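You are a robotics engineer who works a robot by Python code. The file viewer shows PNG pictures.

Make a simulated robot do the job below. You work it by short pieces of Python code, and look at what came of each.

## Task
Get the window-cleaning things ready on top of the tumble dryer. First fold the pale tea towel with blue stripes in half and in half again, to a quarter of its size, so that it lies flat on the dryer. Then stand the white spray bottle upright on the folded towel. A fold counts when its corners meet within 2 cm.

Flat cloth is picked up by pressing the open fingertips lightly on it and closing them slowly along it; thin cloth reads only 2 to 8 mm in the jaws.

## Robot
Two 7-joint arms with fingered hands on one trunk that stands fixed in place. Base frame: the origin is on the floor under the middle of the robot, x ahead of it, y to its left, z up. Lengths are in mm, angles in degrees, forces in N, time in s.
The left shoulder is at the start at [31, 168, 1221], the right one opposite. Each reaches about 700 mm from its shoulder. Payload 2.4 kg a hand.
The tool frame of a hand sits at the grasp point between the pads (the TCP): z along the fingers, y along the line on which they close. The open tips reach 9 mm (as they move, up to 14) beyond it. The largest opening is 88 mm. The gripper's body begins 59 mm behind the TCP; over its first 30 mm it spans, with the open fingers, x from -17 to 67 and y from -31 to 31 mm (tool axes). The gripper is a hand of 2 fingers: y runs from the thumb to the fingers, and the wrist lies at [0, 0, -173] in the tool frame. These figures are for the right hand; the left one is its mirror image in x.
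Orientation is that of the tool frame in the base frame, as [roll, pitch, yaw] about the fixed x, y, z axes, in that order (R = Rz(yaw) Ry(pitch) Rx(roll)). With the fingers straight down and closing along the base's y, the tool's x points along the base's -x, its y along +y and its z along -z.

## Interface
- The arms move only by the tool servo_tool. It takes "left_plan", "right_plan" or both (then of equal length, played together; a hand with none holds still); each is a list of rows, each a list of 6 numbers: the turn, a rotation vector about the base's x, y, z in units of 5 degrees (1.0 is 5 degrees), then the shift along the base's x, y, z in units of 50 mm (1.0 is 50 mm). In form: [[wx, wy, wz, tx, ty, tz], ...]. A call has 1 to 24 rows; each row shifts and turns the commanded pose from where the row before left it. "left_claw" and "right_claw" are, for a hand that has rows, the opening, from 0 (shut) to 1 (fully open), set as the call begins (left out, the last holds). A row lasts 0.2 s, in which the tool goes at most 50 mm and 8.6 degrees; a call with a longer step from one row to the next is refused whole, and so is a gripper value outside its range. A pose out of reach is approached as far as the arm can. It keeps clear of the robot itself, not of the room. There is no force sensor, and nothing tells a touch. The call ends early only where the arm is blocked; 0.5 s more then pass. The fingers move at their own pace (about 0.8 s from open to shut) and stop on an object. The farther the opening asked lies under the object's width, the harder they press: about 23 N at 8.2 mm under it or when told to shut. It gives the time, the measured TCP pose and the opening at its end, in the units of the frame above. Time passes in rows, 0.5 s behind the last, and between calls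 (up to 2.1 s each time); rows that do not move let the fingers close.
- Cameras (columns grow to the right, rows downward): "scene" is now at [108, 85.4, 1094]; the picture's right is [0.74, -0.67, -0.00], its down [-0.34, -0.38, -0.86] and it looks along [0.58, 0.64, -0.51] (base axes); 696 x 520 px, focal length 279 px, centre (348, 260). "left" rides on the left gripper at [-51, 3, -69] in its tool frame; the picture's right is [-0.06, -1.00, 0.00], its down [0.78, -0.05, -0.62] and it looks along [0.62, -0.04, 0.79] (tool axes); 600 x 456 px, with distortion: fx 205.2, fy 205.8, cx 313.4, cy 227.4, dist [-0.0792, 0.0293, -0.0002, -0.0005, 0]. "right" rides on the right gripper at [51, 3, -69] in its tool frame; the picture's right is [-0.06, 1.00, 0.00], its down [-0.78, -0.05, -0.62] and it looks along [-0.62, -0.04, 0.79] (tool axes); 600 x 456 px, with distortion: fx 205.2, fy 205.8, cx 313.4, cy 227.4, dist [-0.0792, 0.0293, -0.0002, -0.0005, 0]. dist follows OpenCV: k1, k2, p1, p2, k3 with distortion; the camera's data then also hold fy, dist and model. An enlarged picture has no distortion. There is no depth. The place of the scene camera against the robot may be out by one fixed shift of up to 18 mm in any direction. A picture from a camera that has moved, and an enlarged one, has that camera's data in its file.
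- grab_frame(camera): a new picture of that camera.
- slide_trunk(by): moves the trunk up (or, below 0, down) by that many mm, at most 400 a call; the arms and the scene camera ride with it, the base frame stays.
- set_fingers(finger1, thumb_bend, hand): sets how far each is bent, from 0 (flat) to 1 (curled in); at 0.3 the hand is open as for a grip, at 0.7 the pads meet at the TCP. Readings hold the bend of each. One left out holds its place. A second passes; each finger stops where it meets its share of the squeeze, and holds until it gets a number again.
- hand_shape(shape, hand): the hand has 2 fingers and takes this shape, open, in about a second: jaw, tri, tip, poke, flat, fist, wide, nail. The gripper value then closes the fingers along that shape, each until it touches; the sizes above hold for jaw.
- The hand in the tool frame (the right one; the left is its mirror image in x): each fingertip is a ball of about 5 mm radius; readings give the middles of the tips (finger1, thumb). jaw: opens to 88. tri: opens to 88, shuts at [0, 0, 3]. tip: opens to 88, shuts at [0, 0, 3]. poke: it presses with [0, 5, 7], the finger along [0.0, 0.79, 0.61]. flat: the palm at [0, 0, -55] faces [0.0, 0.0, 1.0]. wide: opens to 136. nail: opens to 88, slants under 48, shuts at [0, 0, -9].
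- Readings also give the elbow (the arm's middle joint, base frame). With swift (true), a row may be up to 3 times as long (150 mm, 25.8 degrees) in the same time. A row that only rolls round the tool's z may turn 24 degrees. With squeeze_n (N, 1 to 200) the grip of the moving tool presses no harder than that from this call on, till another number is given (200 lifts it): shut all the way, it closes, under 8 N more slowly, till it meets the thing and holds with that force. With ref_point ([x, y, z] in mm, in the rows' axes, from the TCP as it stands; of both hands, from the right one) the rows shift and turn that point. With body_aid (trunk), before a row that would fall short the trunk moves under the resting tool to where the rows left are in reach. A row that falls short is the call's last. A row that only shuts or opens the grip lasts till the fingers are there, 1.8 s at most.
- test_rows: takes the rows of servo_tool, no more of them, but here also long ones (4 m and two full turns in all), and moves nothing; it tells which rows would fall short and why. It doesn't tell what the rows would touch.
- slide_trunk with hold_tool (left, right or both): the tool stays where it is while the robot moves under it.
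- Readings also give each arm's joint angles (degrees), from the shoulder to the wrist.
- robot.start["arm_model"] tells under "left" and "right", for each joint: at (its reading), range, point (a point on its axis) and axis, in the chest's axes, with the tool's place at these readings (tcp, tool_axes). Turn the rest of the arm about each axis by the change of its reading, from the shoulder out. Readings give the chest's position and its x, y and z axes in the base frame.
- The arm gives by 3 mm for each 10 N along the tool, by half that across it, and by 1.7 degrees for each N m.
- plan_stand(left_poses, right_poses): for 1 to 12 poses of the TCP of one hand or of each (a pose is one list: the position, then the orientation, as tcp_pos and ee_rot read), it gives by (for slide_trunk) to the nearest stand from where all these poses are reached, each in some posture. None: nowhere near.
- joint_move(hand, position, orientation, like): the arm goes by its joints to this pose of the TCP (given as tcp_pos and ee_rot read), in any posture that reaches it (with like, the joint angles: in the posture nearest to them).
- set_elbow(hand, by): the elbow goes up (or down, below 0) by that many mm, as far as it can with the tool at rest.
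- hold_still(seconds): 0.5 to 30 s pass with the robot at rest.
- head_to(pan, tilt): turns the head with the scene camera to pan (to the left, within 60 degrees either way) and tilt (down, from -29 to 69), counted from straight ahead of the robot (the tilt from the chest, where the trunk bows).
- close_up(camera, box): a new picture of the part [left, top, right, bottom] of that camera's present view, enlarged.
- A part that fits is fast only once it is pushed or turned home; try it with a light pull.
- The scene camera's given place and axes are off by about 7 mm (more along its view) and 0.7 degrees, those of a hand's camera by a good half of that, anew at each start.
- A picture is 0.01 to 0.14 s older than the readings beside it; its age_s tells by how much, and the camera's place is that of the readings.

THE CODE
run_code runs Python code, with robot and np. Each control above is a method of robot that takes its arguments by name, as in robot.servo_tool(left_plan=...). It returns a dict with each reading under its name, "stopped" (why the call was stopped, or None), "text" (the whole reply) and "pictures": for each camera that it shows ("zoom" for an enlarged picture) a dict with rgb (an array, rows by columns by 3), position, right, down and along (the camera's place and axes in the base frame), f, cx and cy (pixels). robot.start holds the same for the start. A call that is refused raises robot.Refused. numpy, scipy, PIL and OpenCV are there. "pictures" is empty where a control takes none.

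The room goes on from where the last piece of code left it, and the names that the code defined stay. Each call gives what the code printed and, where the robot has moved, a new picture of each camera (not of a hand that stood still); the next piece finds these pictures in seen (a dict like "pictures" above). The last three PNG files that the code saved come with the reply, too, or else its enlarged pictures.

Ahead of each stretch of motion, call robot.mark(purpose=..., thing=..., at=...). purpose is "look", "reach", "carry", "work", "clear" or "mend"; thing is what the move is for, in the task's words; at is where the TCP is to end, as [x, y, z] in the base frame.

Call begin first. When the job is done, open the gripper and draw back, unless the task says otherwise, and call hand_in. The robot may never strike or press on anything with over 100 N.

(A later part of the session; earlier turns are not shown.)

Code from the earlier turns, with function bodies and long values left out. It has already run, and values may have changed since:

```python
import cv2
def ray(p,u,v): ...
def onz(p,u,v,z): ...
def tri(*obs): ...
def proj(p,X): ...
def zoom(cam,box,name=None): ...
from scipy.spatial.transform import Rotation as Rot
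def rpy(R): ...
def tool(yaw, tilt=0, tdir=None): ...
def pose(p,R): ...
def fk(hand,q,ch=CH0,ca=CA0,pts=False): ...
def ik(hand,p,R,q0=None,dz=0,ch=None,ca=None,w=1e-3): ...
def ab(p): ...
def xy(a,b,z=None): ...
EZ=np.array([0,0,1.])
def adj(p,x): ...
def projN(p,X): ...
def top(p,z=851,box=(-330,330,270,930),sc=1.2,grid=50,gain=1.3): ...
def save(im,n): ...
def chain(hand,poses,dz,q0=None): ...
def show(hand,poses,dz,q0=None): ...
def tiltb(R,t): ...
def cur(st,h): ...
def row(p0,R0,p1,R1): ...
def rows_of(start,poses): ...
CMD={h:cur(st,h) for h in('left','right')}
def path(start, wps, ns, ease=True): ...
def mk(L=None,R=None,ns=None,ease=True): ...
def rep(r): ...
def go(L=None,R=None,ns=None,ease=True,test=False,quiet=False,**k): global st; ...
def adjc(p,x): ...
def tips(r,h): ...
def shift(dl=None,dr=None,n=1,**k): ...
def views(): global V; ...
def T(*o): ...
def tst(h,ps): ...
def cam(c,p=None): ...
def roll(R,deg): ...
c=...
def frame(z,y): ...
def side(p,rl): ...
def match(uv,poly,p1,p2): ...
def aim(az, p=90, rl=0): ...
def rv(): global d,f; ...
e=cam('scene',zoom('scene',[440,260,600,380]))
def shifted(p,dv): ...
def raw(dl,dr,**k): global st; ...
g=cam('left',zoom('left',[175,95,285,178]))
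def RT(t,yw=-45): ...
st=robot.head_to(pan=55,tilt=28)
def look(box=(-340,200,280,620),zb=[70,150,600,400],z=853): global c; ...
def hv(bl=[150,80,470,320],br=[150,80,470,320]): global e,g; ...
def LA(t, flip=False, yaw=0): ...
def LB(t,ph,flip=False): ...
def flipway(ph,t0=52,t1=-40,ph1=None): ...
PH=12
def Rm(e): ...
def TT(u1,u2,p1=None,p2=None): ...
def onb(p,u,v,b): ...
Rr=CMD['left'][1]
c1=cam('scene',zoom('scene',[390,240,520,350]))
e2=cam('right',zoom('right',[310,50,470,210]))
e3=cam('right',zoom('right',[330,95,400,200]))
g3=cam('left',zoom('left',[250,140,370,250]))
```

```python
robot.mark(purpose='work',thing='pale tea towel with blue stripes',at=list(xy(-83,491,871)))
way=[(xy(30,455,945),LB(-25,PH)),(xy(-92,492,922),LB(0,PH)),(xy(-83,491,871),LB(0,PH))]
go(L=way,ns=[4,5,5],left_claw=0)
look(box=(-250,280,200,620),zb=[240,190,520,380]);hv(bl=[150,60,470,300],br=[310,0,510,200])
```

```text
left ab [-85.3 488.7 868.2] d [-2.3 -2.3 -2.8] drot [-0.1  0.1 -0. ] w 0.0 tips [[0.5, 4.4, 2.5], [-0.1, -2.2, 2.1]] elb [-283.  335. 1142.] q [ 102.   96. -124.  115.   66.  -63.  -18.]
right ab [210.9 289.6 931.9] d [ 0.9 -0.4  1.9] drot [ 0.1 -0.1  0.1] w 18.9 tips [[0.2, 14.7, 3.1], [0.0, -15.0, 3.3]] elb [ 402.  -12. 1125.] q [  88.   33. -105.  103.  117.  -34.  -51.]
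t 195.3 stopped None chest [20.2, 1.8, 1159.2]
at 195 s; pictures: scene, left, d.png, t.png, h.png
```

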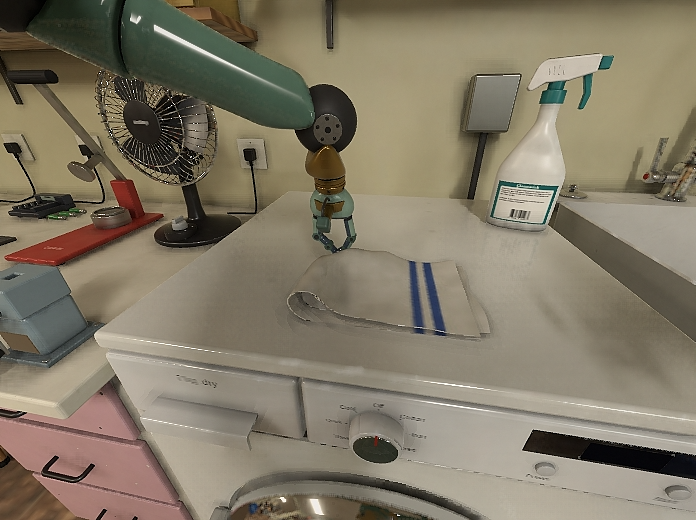

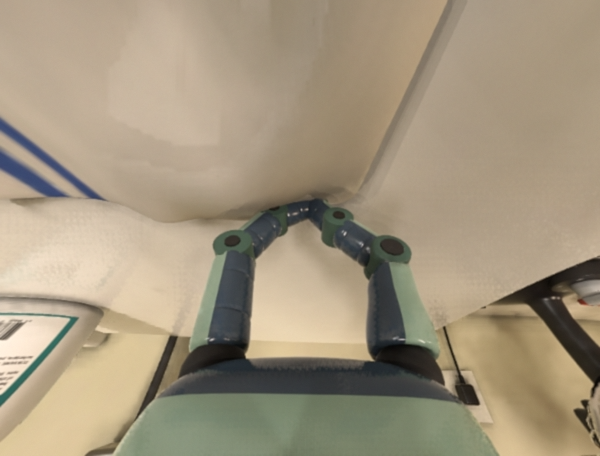

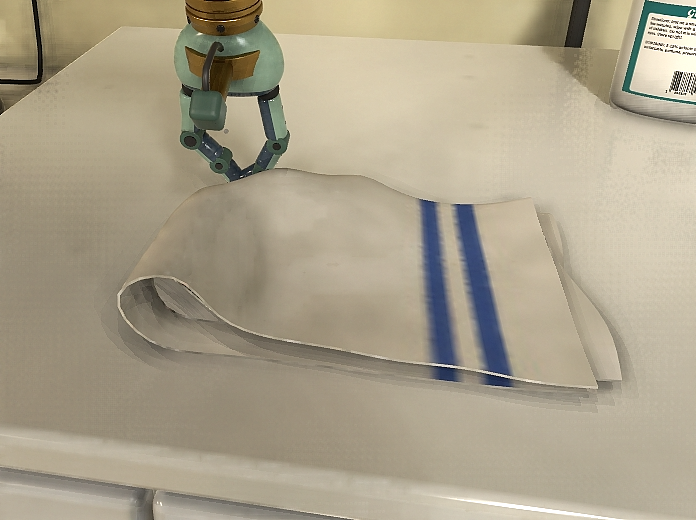

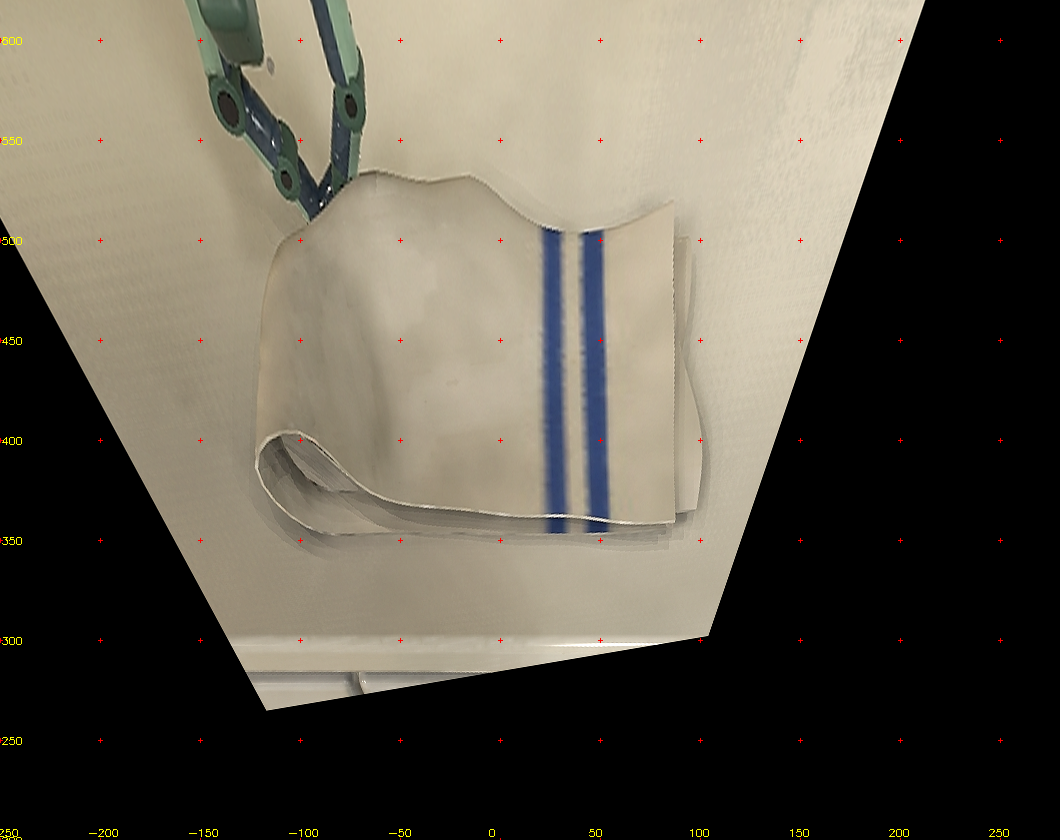

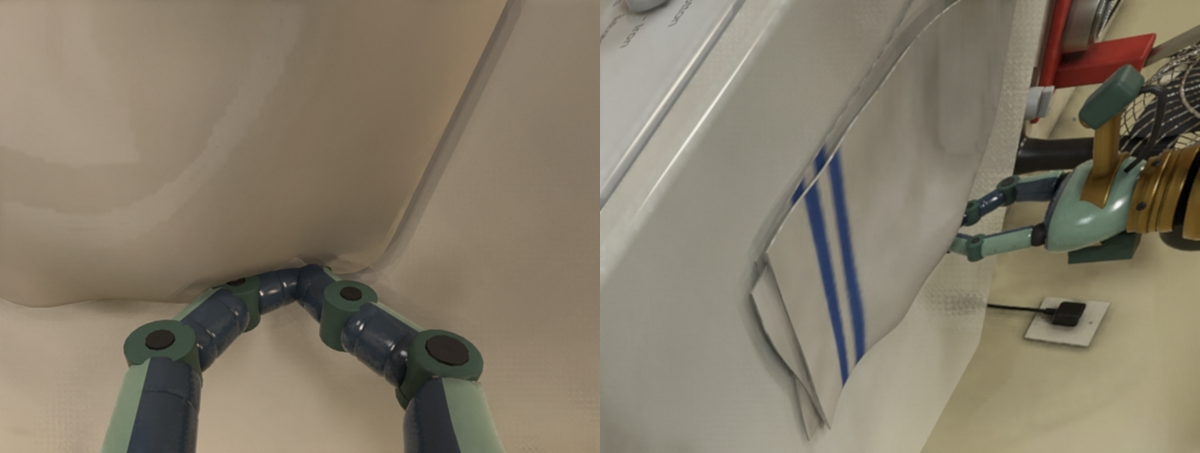

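```python
robot.mark(purpose='clear',thing='pale tea towel with blue stripes',at=list(xy(-83,491,925)))
go(L=[(xy(-83,491,925),LB(0,PH))],ns=[5])
look(box=(-250,280,200,620),zb=[240,190,520,380]);hv(bl=[130,20,490,290],br=[310,0,510,200])
```

```text
left ab [-83.5 489.  924.3] d [-0.5 -2.  -0.7] drot [-0.1  0.1 -0. ] w 0.0 tips [[0.5, 4.4, 2.5], [-0.1, -2.2, 2.1]] elb [-299.  321. 1140.] q [ 105.  100. -114.  119.   71.  -75.  -22.]
right ab [210.9 289.6 931.9] d [ 0.9 -0.4  1.9] drot [ 0.1 -0.1  0.1] w 18.9 tips [[0.2, 14.7, 3.1], [0.0, -15.0, 3.3]] elb [ 402.  -12. 1125.] q [  88.   33. -105.  103.  117.  -34.  -51.]
t 197.2 stopped None chest [20.2, 1.8, 1159.2]
at 197 s; pictures: scene, left, d.png, t.png, h.png
```

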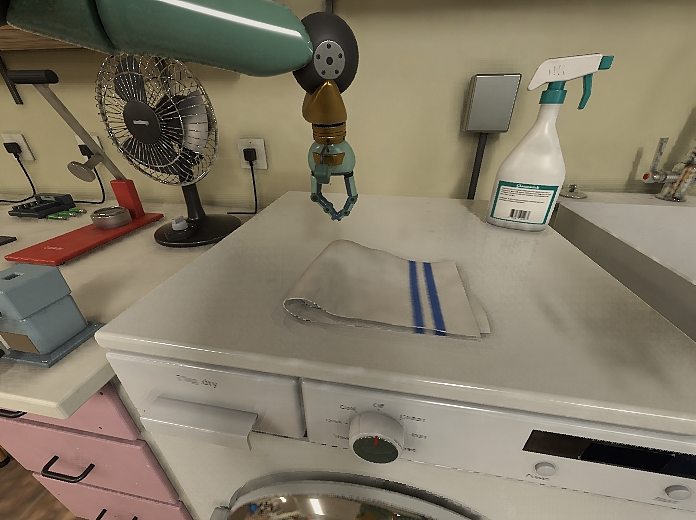

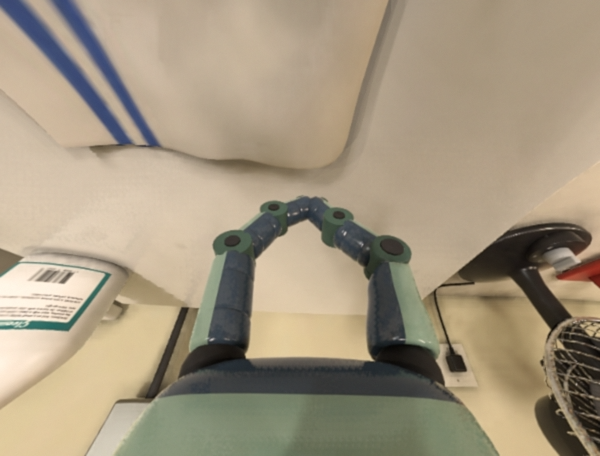

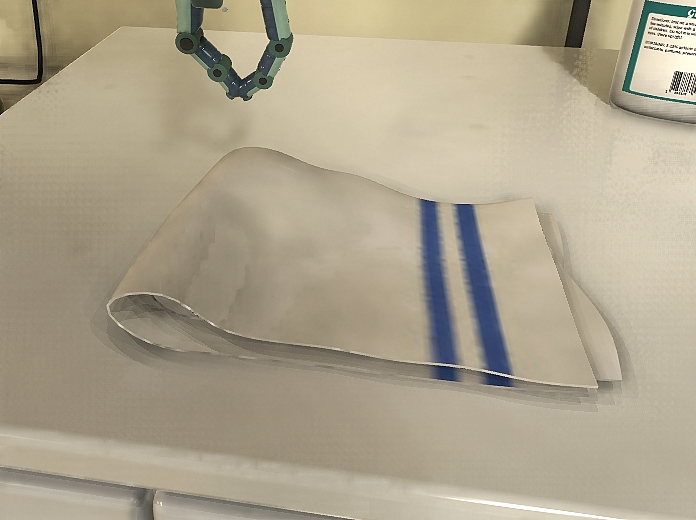

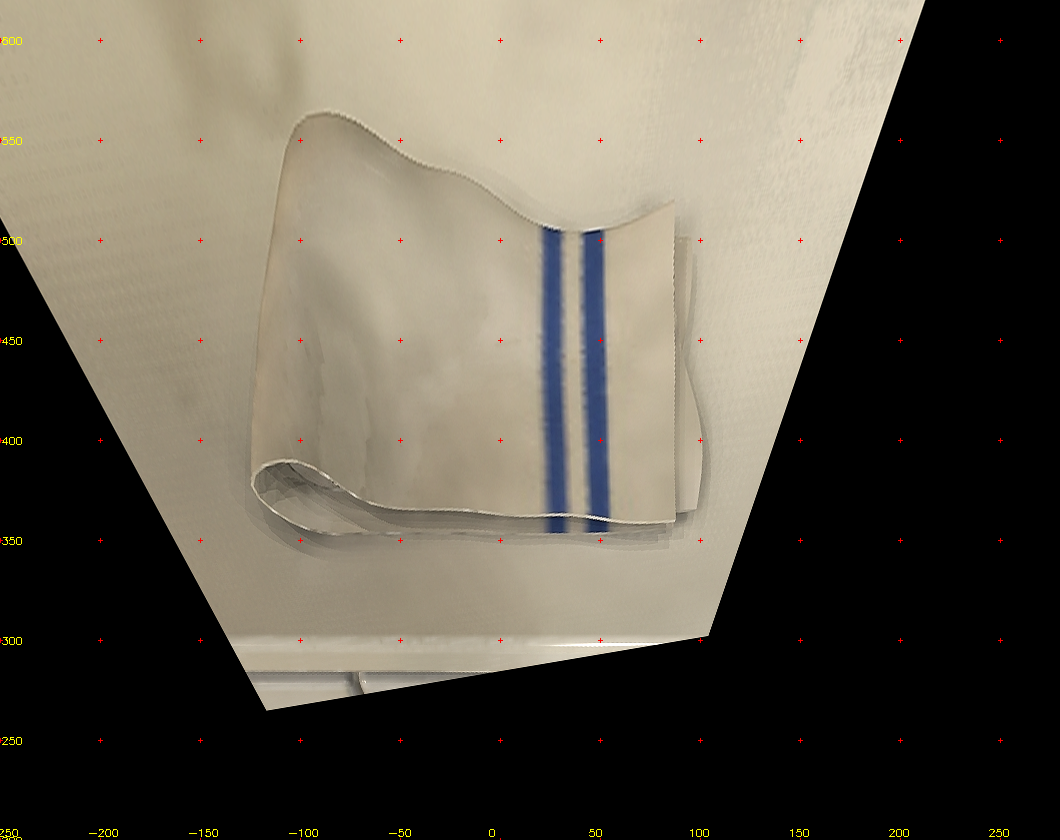

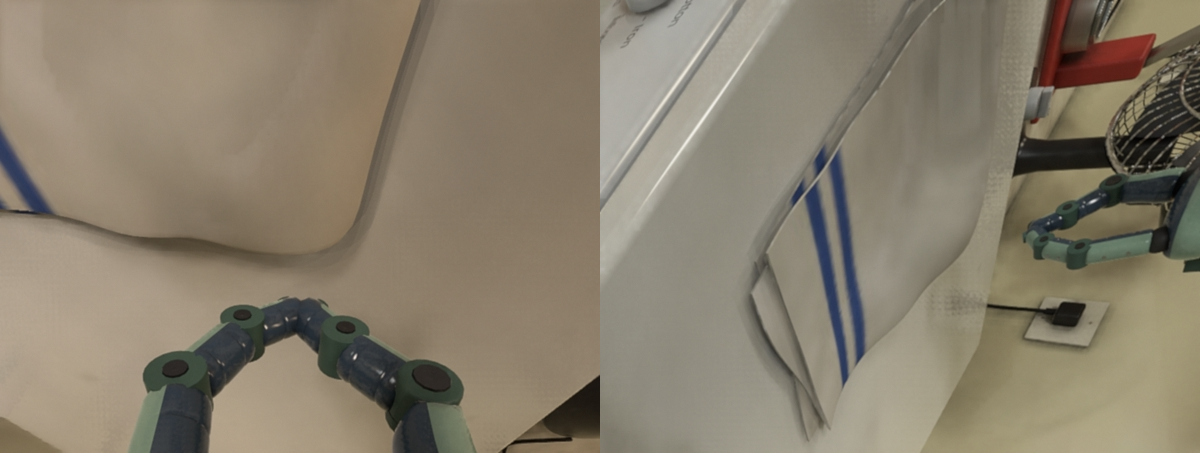

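```python
polyg=[(200,238),(250,250),(300,254),(330,247),(352,225),(368,180),(385,120)]
polye=[(300,305),(330,278),(360,252),(375,225),(385,180)]
for uv in [(225,157),(250,147),(275,152),(320,168),(360,175)]:
    print(uv,match(uv,polyg,c,g),match(uv,polye,c,e))
print([onb(c,u,v,352).round(1) for u,v in [(108,303),(125,294),(150,292),(175,300)]])
cb=cam('scene',zoom('scene',[440,40,680,250]))
gb=cam('left',zoom('left',[0,200,200,456]))
eb=cam('right',zoom('right',[330,240,530,430]))
save(cv2.resize(np.clip(cb['rgb']*1.2,0,255).astype('u1'),None,fx=1.5,fy=1.5,interpolation=cv2.INTER_CUBIC),'c1.png')
save(np.hstack([np.clip(gb['rgb']*1.2,0,255).astype('u1'),np.clip(eb['rgb']*1.3,0,255).astype('u1')]),'h.png')
```

```text
(225, 157) (array([-93.4, 492.5, 877.8]), [0.0, 0.0]) (array([-116.9,  590.2,  830.5]), [0.0, 0.0])
(250, 147) (array([-78.7, 493.8, 884.7]), [0.0, 0.0]) (array([-82.9, 514.8, 875. ]), [0.0, 0.0])
(275, 152) (array([-64.2, 495.1, 882.1]), [0.1, 0.1]) (array([-64.8, 498.6, 880.4]), [0.0, 0.0])
(320, 168) (array([-39.6, 499.5, 870.8]), [1.6, 1.6]) (array([-37.4, 489. , 877. ]), [0.0, 0.0])
(360, 175) (array([-24.7, 514.2, 855.6]), [11.1, 11.1]) (array([-14.1, 464.9, 886.4]), [0.0, 0.0])
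[array([-111.4,  352. ,  874.9]), array([-103.4,  352. ,  880.5]), array([-92.6, 352. , 882.8]), array([-82.3, 352. , 880.1])]
at 197 s; pictures: c1.png, h.png
```

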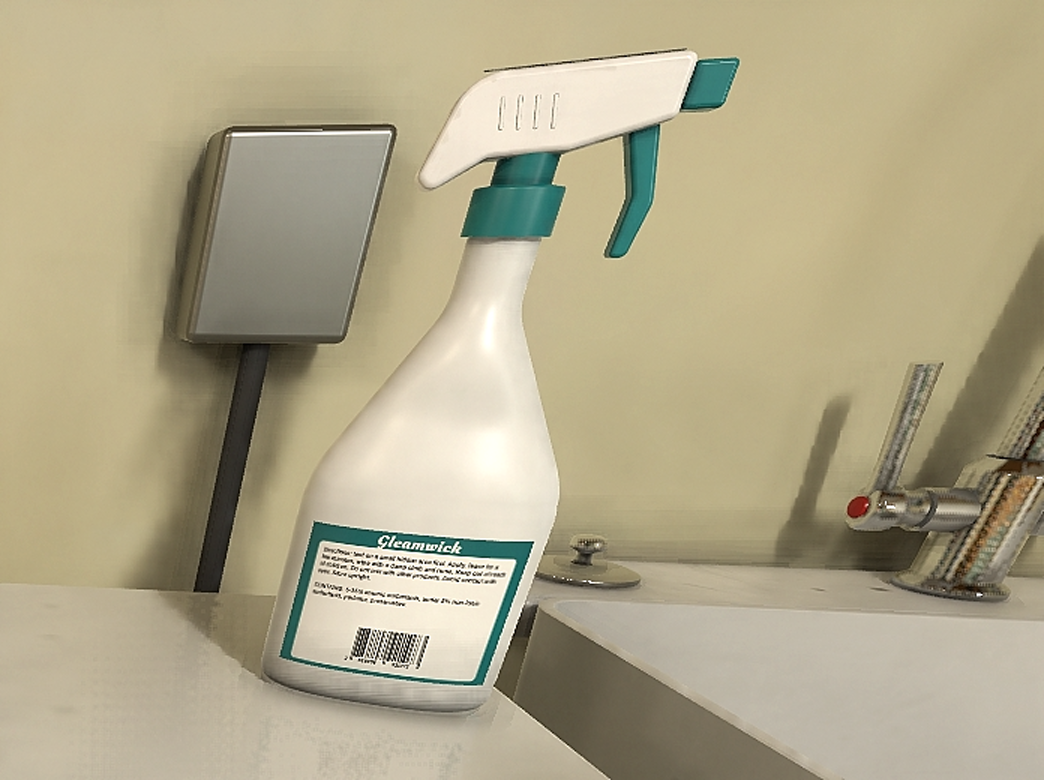

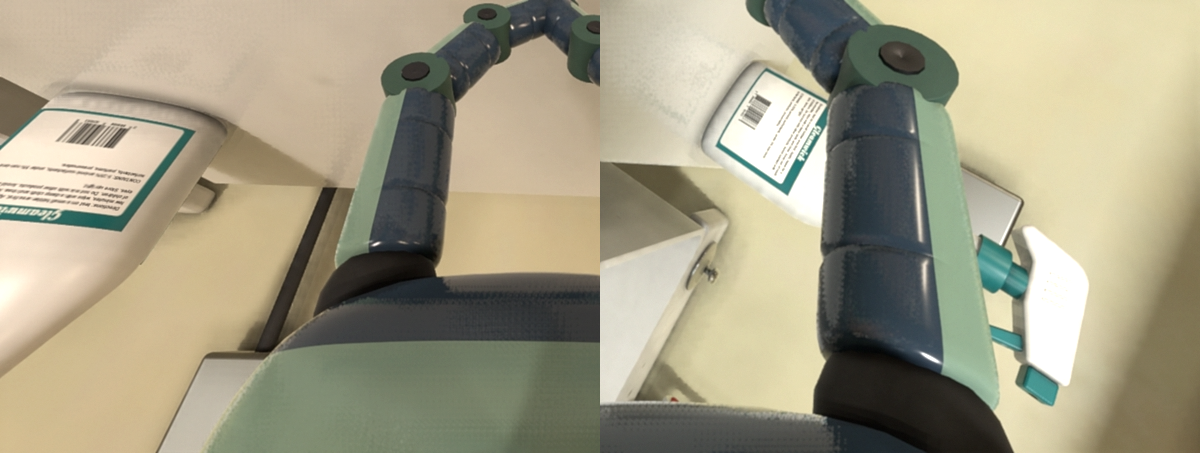

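```python
S=lambda u,v:(cb,u/1.5,v/1.5)
Eb=lambda u,v:(eb,u-600,v)
print('BL',T(S(280,657),(gb,196,130),Eb(766,67)))
print('BR',T(S(483,686),(gb,42,110),Eb(715,146)))
print('TL',T(S(314,521),(gb,124,232)))
print('TR',T(S(534,541),Eb(788,196)))
print('bar',T(S(392,648),(gb,100,134),Eb(754,110)))
print('back tip',T(S(426,186),Eb(1026,229)))
print('nozzle',T(S(738,59),Eb(1053,405)))
print('collar',T(S(513,212),Eb(994,263)))
print('neck2',T(S(527,170),Eb(1016,280)))
print('head top',T(S(694,52),Eb(1068,385)))
```

```text
BL (array([178.6, 682.7, 868.4]), [1.8, 0.8, 1.9])
BR (array([265.2, 658.7, 868.3]), [2.3, 0.5, 2.4])
TL (array([176. , 680.5, 937.5]), [0.5, 0.5])
TR (array([265.2, 660.9, 938. ]), [2.3, 2.3])
bar (array([220.4, 663.5, 882.4]), [0.9, 0.5, 1.4])
back tip (array([ 190.8,  690.7, 1078. ]), [2.6, 2.6])
nozzle (array([ 277.4,  663.9, 1116. ]), [2.0, 2.0])
collar (array([ 223.2,  679.6, 1068.2]), [2.8, 2.8])
neck2 (array([ 225.4,  683.9, 1083. ]), [2.5, 2.5])
head top (array([ 262.6,  665.6, 1118.7]), [2.0, 2.0])
at 197 s; pictures: none, as the robot has not moved
```

```python
AX=np.array([224.5,682.]);o=cb['position'];nv=np.r_[AX-ab(o)[:2],0];nv/=np.linalg.norm(nv);nW=xy(*nv)
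def onp(u,v,n=nW,p0=xy(*AX,0),p=cb):
    o,d=ray(p,u/1.5,v/1.5);return ab(o+d*((p0-o)@n)/(d@n))
for l,r_ in [((474,190),(566,188)),((462,236),(552,236)),((468,243),(540,243)),((460,270),(532,272)),((450,297),(524,300)),((440,318),(523,322)),((420,343),(529,348)),((380,388),(540,395)),((310,480),(560,485)),((264,670),(497,690))]:
    A,B=onp(*l),onp(*r_);print(A.round(),B.round(),'w',round(np.linalg.norm((A-B)[:2]),1),'mid',((A+B)/2).round(1))
print('trigger',onp(612,256,xy(.24,.97,0)),onp(607,250,xy(.24,.97,0)))
def HB(az,dn=0):
    # left hand level, pointing along ab-azimuth az, camera below, dn degrees downward
    return Rot.from_euler('z',az-90,degrees=True).as_matrix()@LB(0,90-dn)
print(ab(HB(45)@[-51,3,-69]))
q0=np.array(st['left_joint angles'],float)
for az,az2 in ((45,20),(50,15),(55,20),(45,10),(40,0)):
    h_=np.array([np.cos(np.radians(az)),np.sin(np.radians(az))])
    way=[(xy(*(AX-70*h_),1036),HB(az)),(xy(*AX,1036),HB(az)),(xy(*AX,1075),HB(az)),(xy(0,428,1085),HB(az2)),(xy(0,428,1045),HB(az2)),(xy(-60*np.cos(np.radians(az2)),428-60*np.sin(np.radians(az2)),1045),HB(az2))]
    ps=path(CMD['left'],way,[7,2,1,6,1,2],False);print(az,az2,tst('left',ps)[:220])
show('left',ps,-61,q0)
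```

```text
[ 208.  689. 1074.] [ 238.  676. 1074.] w 32.0 mid [ 222.9  682.7 1074. ]
[ 209.  689. 1057.] [ 238.  676. 1057.] w 32.1 mid [ 223.4  682.5 1057. ]
[ 211.  688. 1054.] [ 235.  678. 1054.] w 25.7 mid [ 223.2  682.6 1054.4]
[ 211.  688. 1044.] [ 235.  677. 1044.] w 26.2 mid [ 223.4  682.5 1043.9]
[ 211.  688. 1034.] [ 236.  677. 1033.] w 27.4 mid [ 223.1  682.6 1033.4]
[ 209.  689. 1025.] [ 238.  676. 1025.] w 31.0 mid [ 223.5  682.4 1025. ]
[ 205.  690. 1015.] [ 243.  674. 1015.] w 41.2 mid [ 223.6  682.4 1014.8]
[195. 695. 996.] [251. 671. 996.] w 61.6 mid [222.9 682.7 995.9]
[177. 702. 952.] [268. 663. 960.] w 99.5 mid [222.4 682.9 956.1]
[177. 702. 853.] [272. 662. 864.] w 103.2 mid [224.8 681.9 858.4]
trigger [ 261.5  672.8 1049.6] [ 259.2  673.4 1051.8]
[-46.7 -50.9 -51. ]
45 20 every row is in reach
50 15 every row is in reach
55 20 every row is in reach
45 10 every row is in reach
40 0 every row is in reach
l [-40. 511. 952.] err 0.0 d 311 elb [-283.  338. 1150.] q [ 106.   94. -113.  119.   64.  -69.  -20.]
l [ -0. 531. 976.] err 0.0 d 309 elb [-271.  349. 1154.] q [ 107.   91. -113.  120.   56.  -62.  -17.]
l [ 38. 551. 996.] err 0.0 d 314 elb [-257.  360. 1158.] q [ 106.   87. -113.  118.   45.  -54.  -14.]
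l [  74.  571. 1013.] err 0.0 d 328 elb [-240.  371. 1160.] q [ 103.   82. -113.  115.   31.  -44.   -8.]
l [ 109.  593. 1026.] err 0.0 d 351 elb [-220.  383. 1157.] q [  97.   78. -110.  108.   12.  -35.    4.]
l [ 141.  614. 1033.] err 0.0 d 384 elb [-196.  393. 1141.] q [  86.   72. -101.   98.  -15.  -27.   21.]
l [ 171.  637. 1036.] err 0.0 d 426 elb [-164.  400. 1116.] q [ 75.  64. -92.  83. -55. -23.  52.]
l [ 205.  665. 1036.] err 0.0 d 463 elb [-118.  406. 1106.] q [ 75.  54. -89.  67. -65. -18.  62.]
l [ 225.  682. 1036.] err 0.0 d 486 elb [ -85.  406. 1105.] q [ 77.  47. -91.  56. -79. -16.  77.]
l [ 225.  682. 1075.] err 0.0 d 477 elb [ -94.  410. 1129.] q [ 84.  50. -95.  60. -65. -14.  66.]
l [ 208.  663. 1079.] err 0.0 d 464 elb [-122.  410. 1142.] q [  89.   56. -102.   67.  -88.  -15.   92.]
l [ 166.  616. 1081.] err 0.0 d 420 elb [-184.  397. 1151.] q [  92.   69. -106.   85.  -98.  -16.   99.]
l [ 112.  555. 1083.] err 0.0 d 366 elb [-252.  363. 1153.] q [  95.   85. -109.  103. -117.  -17.  113.]
l [  58.  494. 1084.] err 0.0 d 323 elb [-305.  314. 1159.] q [  84.  101.  -99.  116. -141.  -23.  132.]
l [  17.  447. 1085.] err 0.0 d 302 elb [-332.  275. 1178.] q [  76.  112.  -96.  122. -151.  -34.  140.]
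l [   0.  428. 1085.] err 0.0 d 307 elb [-336.  266. 1187.] q [  72.  114.  -94.  120. -157.  -44.  145.]
l [   0.  428. 1045.] err 0.0 d 319 elb [-329.  281. 1176.] q [  73.  110. -103.  117. -154.  -46.  135.]
l [ -17.  428. 1045.] err 0.0 d 323 elb [-333.  272. 1181.] q [  72.  112. -103.  116. -155.  -50.  136.]
l [ -60.  428. 1045.] err 0.0 d 338 elb [-342.  254. 1190.] q [  70.  117. -104.  112. -158.  -59.  138.]
at 197 s; pictures: scene
```

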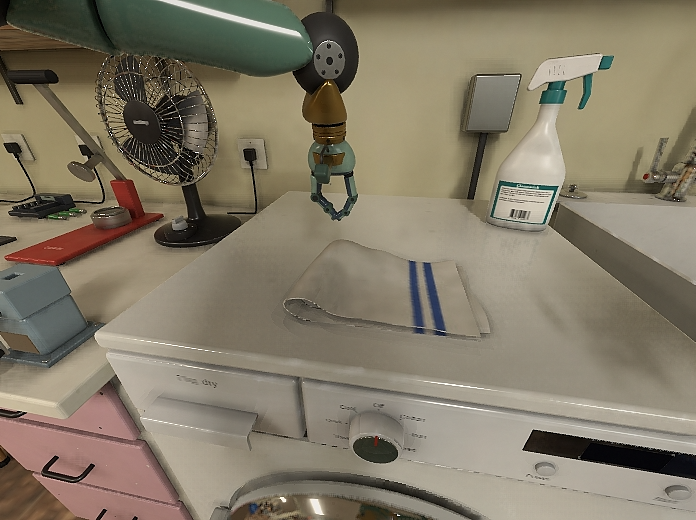

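```python
AX=np.array([223.3,682.5]);AZ=42;h_=np.array([np.cos(np.radians(AZ)),np.sin(np.radians(AZ))]);RB=HB(AZ)
robot.mark(purpose='reach',thing='white spray bottle',at=list(xy(*AX,1042)))
go(L=[(xy(*(AX-70*h_+[0,2]),1042),RB)],ns=[16],left_claw=0.52)
gb=cam('left',zoom('left',[140,130,490,420]))
cb2=cam('scene',zoom('scene',[440,40,680,250]))
save(cv2.resize(np.clip(gb['rgb']*1.2,0,255).astype('u1'),None,fx=1.5,fy=1.5,interpolation=cv2.INTER_CUBIC),'g2.png')
```

```text
left ab [ 172.3  633.6 1039.2] d [ 1.  -4.  -2.8] drot [ 0.   0.  -0.4] w 45.9 tips [[0.2, 27.8, 2.8], [-0.1, -28.6, 2.7]] elb [-167.  404. 1137.] q [  83.   66. -100.   88.  -48.  -28.   48.]
right ab [211.1 289.7 931.8] d [ 1.1 -0.3  1.8] drot [ 0.1 -0.1  0.1] w 18.9 tips [[0.2, 14.7, 3.1], [0.0, -15.0, 3.3]] elb [ 400.  -11. 1126.] q [  87.   32. -106.  103.  117.  -34.  -52.]
t 200.7 stopped None chest [20.9, 0.9, 1163.7]
at 201 s; pictures: scene, left, g2.png
```

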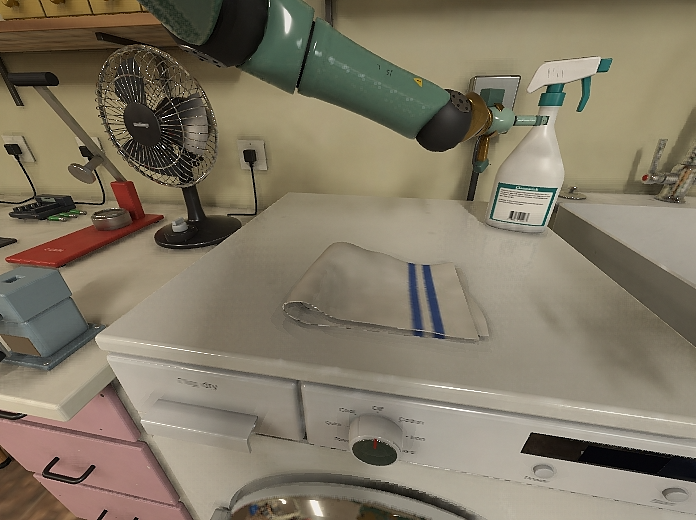

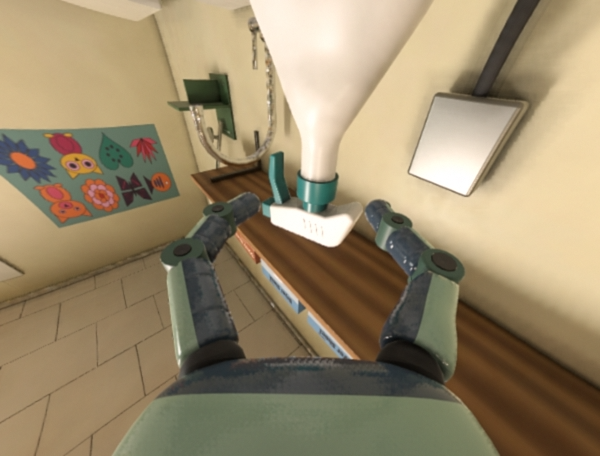

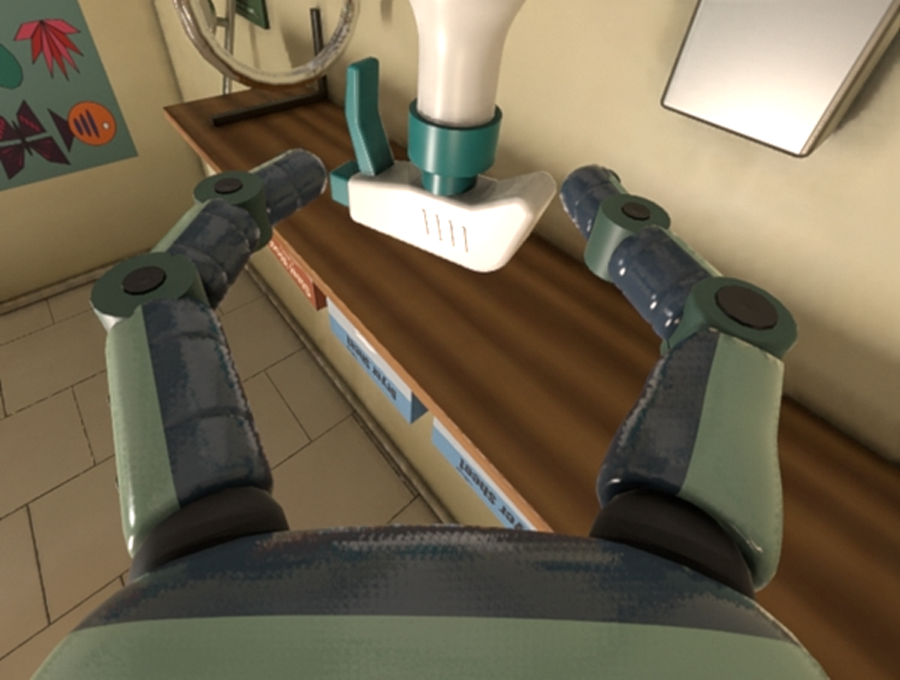

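```python
G=lambda u,v:(gb,u/1.5,v/1.5)
Xc,er=T(S(507,236),G(455.5,109));print('collar bottom',Xc,er)
Xt,er=T(S(614,256),G(364,61));print('trigger tip',Xt,er)
print('back tip',T(S(426,186),G(545,175)))
p_,R_=cur(st,'left')
for X_ in (Xc,Xt): print(R_.T@(xy(*X_)-p_))
d1=ray(gb,409/1.5,107/1.5)[1];d2=ray(gb,502/1.5,111/1.5)[1];d1/=np.linalg.norm(d1);d2/=np.linalg.norm(d2)
ang=np.arccos(d1@d2);print('dist by width',16/np.tan(ang/2),'dist tri',np.linalg.norm(xy(*Xc)-gb['position']))
```

```text
collar bottom [ 226.9  689.1 1056.7] [0.5, 0.5]
trigger tip [ 264.8  677.1 1049.1] [0.6, 0.6]
back tip (array([ 197.1,  708.6, 1076.1]), [1.1, 1.1])
[17.5 -5.3 77.7]
[ 9.9 28.9 98. ]
dist by width 162.78946127104874 dist tri 165.34800227259808
at 201 s; pictures: none, as the robot has not moved
```

```python
p0=CMD['left'][0];yv=RB@[0,1,0];zv=RB@[0,0,1]
pg=p0+73.5*zv-5.4*yv+4*EZ
robot.mark(purpose='reach',thing='white spray bottle',at=list(pg))
go(L=[(p0+30*zv-5.4*yv+4*EZ,RB),(pg,RB)],ns=[3,5])
gb=cam('left',zoom('left',[170,80,460,320]))
cb2=cam('scene',zoom('scene',[490,70,620,170]))
save(np.hstack([np.clip(cb2['rgb']*1.2,0,255).astype('u1')[:453],np.clip(gb['rgb']*1.2,0,255).astype('u1')]),'h.png')
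```

```text
left ab [ 222.   685.5 1046.5] d [-0.3 -5.3  0.5] drot [ 0.  -0.1 -0.2] w 45.9 tips [[0.2, 27.8, 2.8], [-0.1, -28.6, 2.7]] elb [ -94.  411. 1116.] q [ 80.  50. -92.  61. -64. -17.  63.]
right ab [211.2 289.6 931.9] d [ 1.2 -0.4  1.9] drot [ 0.1 -0.1  0.1] w 18.9 tips [[0.2, 14.7, 3.1], [0.0, -15.0, 3.3]] elb [ 402.  -11. 1127.] q [  87.   33. -106.  103.  117.  -34.  -52.]
t 203.3 stopped None chest [21.2, 0.7, 1163.7]
at 203 s; pictures: scene, left, h.png
```

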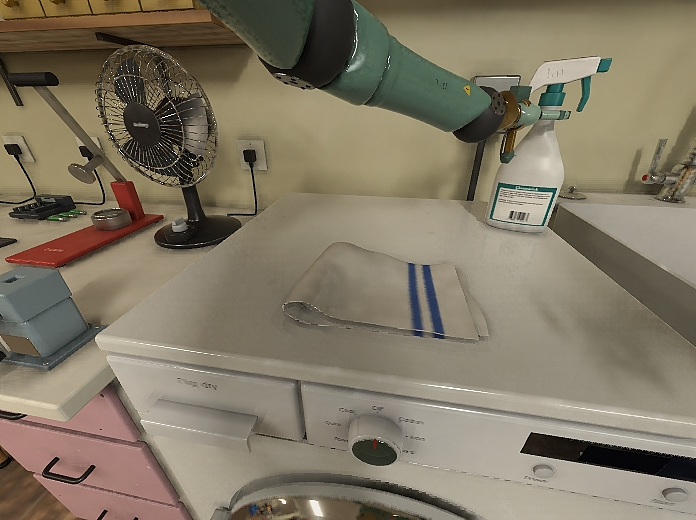

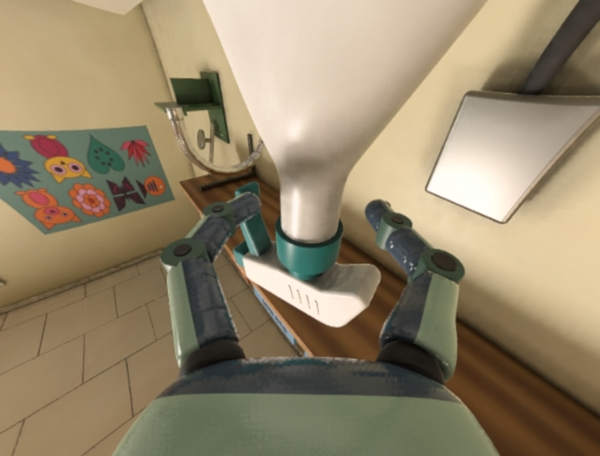

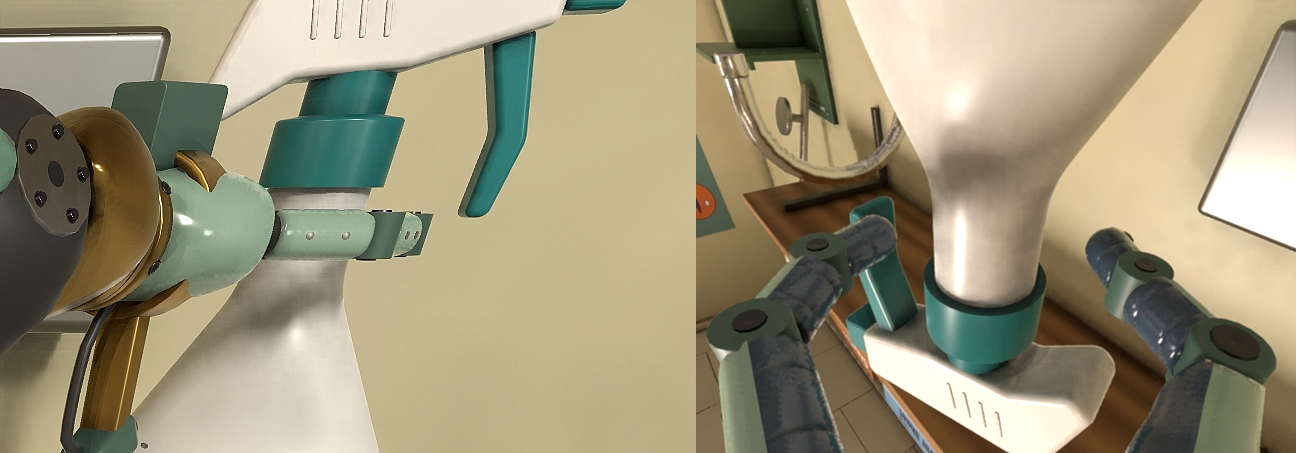

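```python
p_,R_=cur(st,'left')
d1=ray(gb,924-696,276)[1];d2=ray(gb,1047-696,278)[1];d1/=np.linalg.norm(d1);d2/=np.linalg.norm(d2)
dm=(d1+d2)/np.linalg.norm(d1+d2);D=16.2/np.sin(np.arccos(d1@d2)/2)
loc=R_.T@(gb['position']+D*dm-p_);print('collar in tool',loc)
print('tri',R_.T@(xy(*T((cb2,324,187),(gb,985.5-696,277))[0])-p_))
```

```text
collar in tool [ 9.4 -0.1  4.6]
tri [10.5  0.2  6.3]
at 203 s; pictures: none, as the robot has not moved
```

```python
pg=CMD['left'][0]+2*zv-1.5*EZ
robot.mark(purpose='reach',thing='white spray bottle',at=list(pg))
go(L=[(pg,RB),(pg,RB)],ns=[1,5],ease=False,left_claw=0,squeeze_n=23)
gb=cam('left',zoom('left',[170,80,460,320]))
cb2=cam('scene',zoom('scene',[440,40,680,250]))
save(np.hstack([np.clip(cb2['rgb']*1.2,0,255).astype('u1'),np.pad(np.clip(gb['rgb']*1.2,0,255).astype('u1'),((0,67),(0,0),(0,0)))]),'h.png')
```

```text
left ab [ 222.8  688.8 1044. ] d [-1.  -3.4 -0.5] drot [ 0.  -0.1 -0.4] w 24.3 tips [[0.0, 17.4, 2.8], [-0.3, -15.0, 2.3]] elb [ -89.  413. 1112.] q [ 80.  50. -92.  60. -66. -17.  65.]
right ab [211.1 289.5 931.9] d [ 1.1 -0.5  1.9] drot [ 0.1 -0.1  0.1] w 18.9 tips [[0.2, 14.7, 3.1], [0.0, -15.0, 3.3]] elb [ 402.  -11. 1127.] q [  87.   33. -106.  103.  117.  -34.  -52.]
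t 205.0 stopped None chest [21.1, 0.6, 1163.7]
at 205 s; pictures: scene, left, h.png
```

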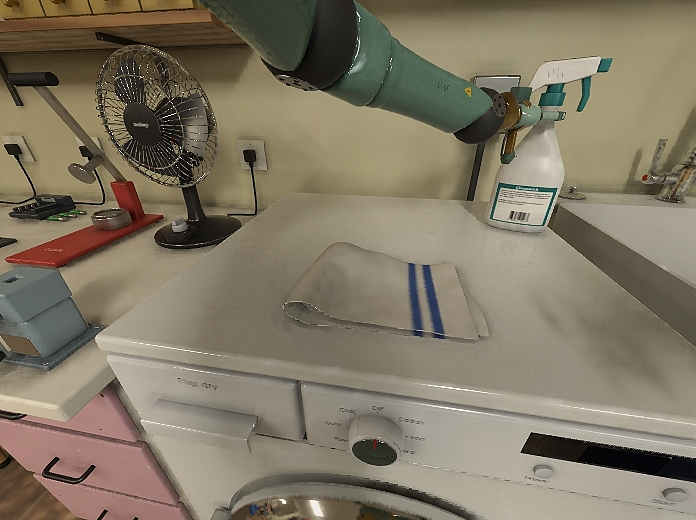

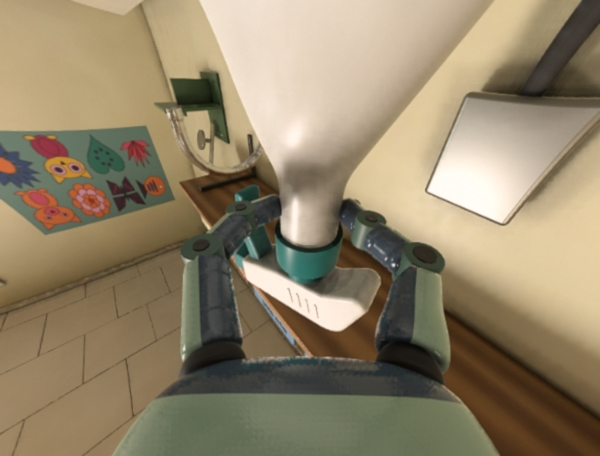

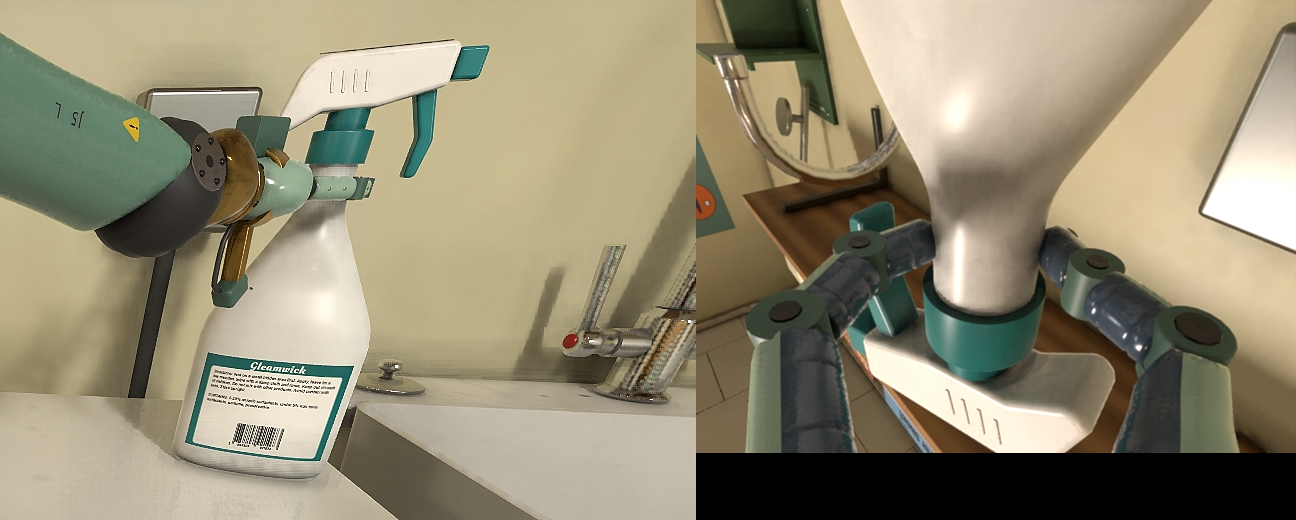

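```python
PG=CMD['left'][0].copy()
robot.mark(purpose='carry',thing='white spray bottle',at=list(xy(0,431,1054)))
go(L=[(PG+xy(-6,-8,35),RB)],ns=[5])
gb=cam('left',zoom('left',[170,80,460,320]))
cb2=cam('scene',zoom('scene',[440,20,680,250]))
save(np.hstack([np.clip(cb2['rgb']*1.2,0,255).astype('u1'),np.pad(np.clip(gb['rgb']*1.2,0,255).astype('u1'),((0,67),(0,0),(0,0)))]),'h.png')
```

```text
left ab [ 216.8  682.1 1079.5] d [-1.  -2.1  0. ] drot [ 0.2 -0.1 -0.3] w 0.0 tips [[1.1, 4.0, 3.1], [-0.4, -3.8, 4.5]] elb [-108.  414. 1136.] q [ 87.  54. -97.  68. -48. -17.  50.]
right ab [211.2 289.7 931.8] d [ 1.2 -0.3  1.8] drot [ 0.  -0.1  0.1] w 18.9 tips [[0.2, 14.7, 3.1], [0.0, -15.0, 3.3]] elb [ 402.  -11. 1127.] q [  87.   32. -106.  103.  117.  -34.  -52.]
t 206.4 stopped None chest [21.2, 0.8, 1163.7]
at 207 s; pictures: scene, left, h.png
```

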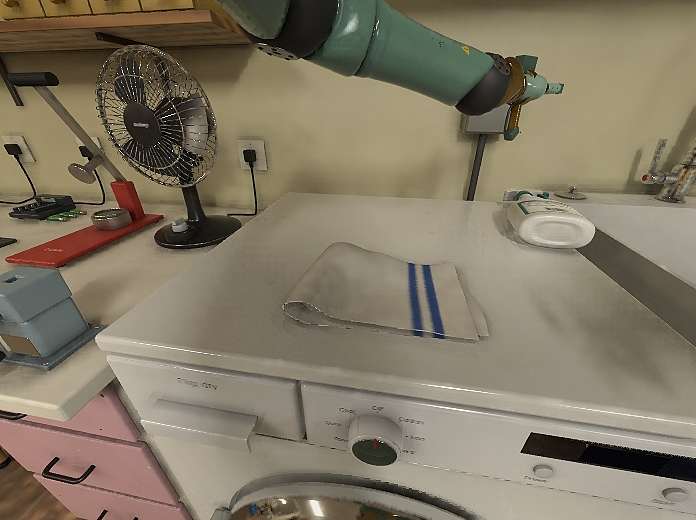

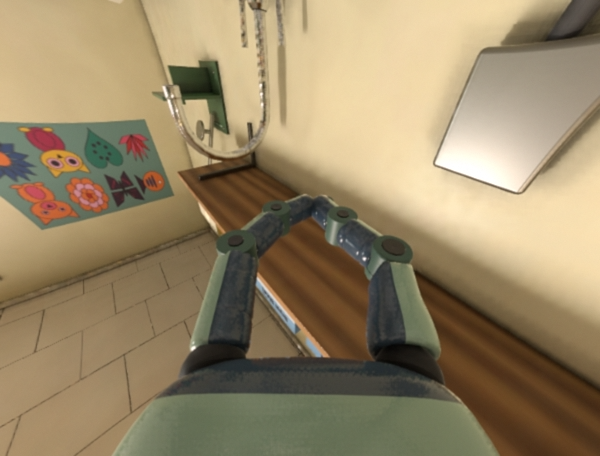

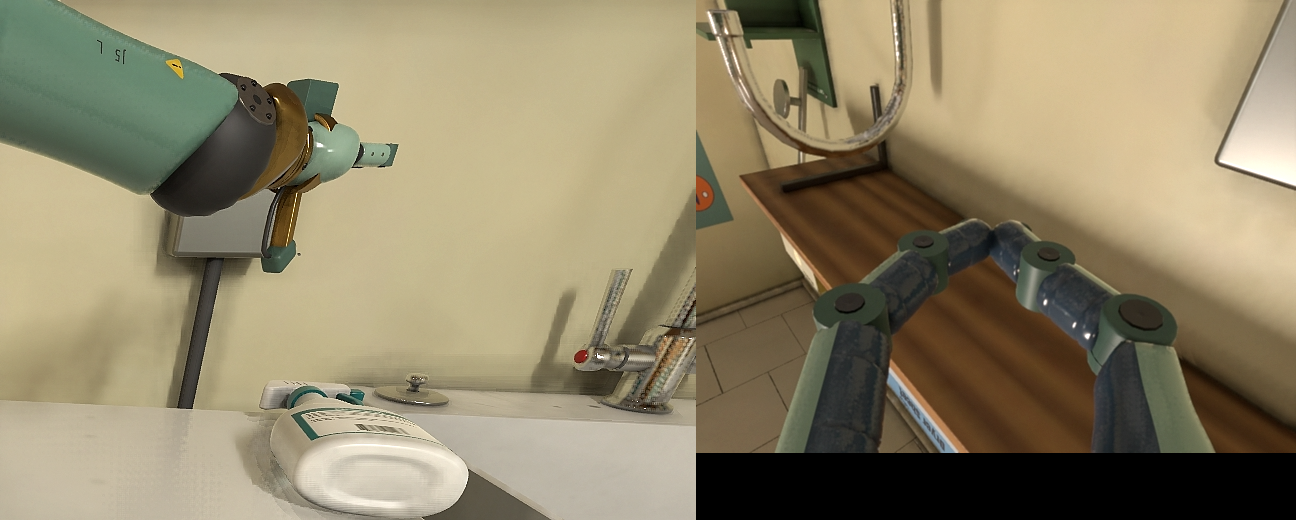

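```python
cs=cam('scene',robot.grab_frame(camera='scene')['pictures']['scene'])
cb=cam('scene',zoom('scene',[480,170,620,270]))
eb=cam('right',zoom('right',[300,230,460,370]))
save(cv2.resize(np.clip(cb['rgb']*1.2,0,255).astype('u1'),None,fx=1.5,fy=1.5,interpolation=cv2.INTER_CUBIC),'c1.png')
save(cv2.resize(np.clip(eb['rgb']*1.3,0,255).astype('u1'),None,fx=1.5,fy=1.5,interpolation=cv2.INTER_CUBIC),'e2.png')
save(top(cs,z=851,box=(-150,330,450,930),sc=1.5),'t.png')
```

```text
at 207 s; pictures: c1.png, e2.png, t.png
```

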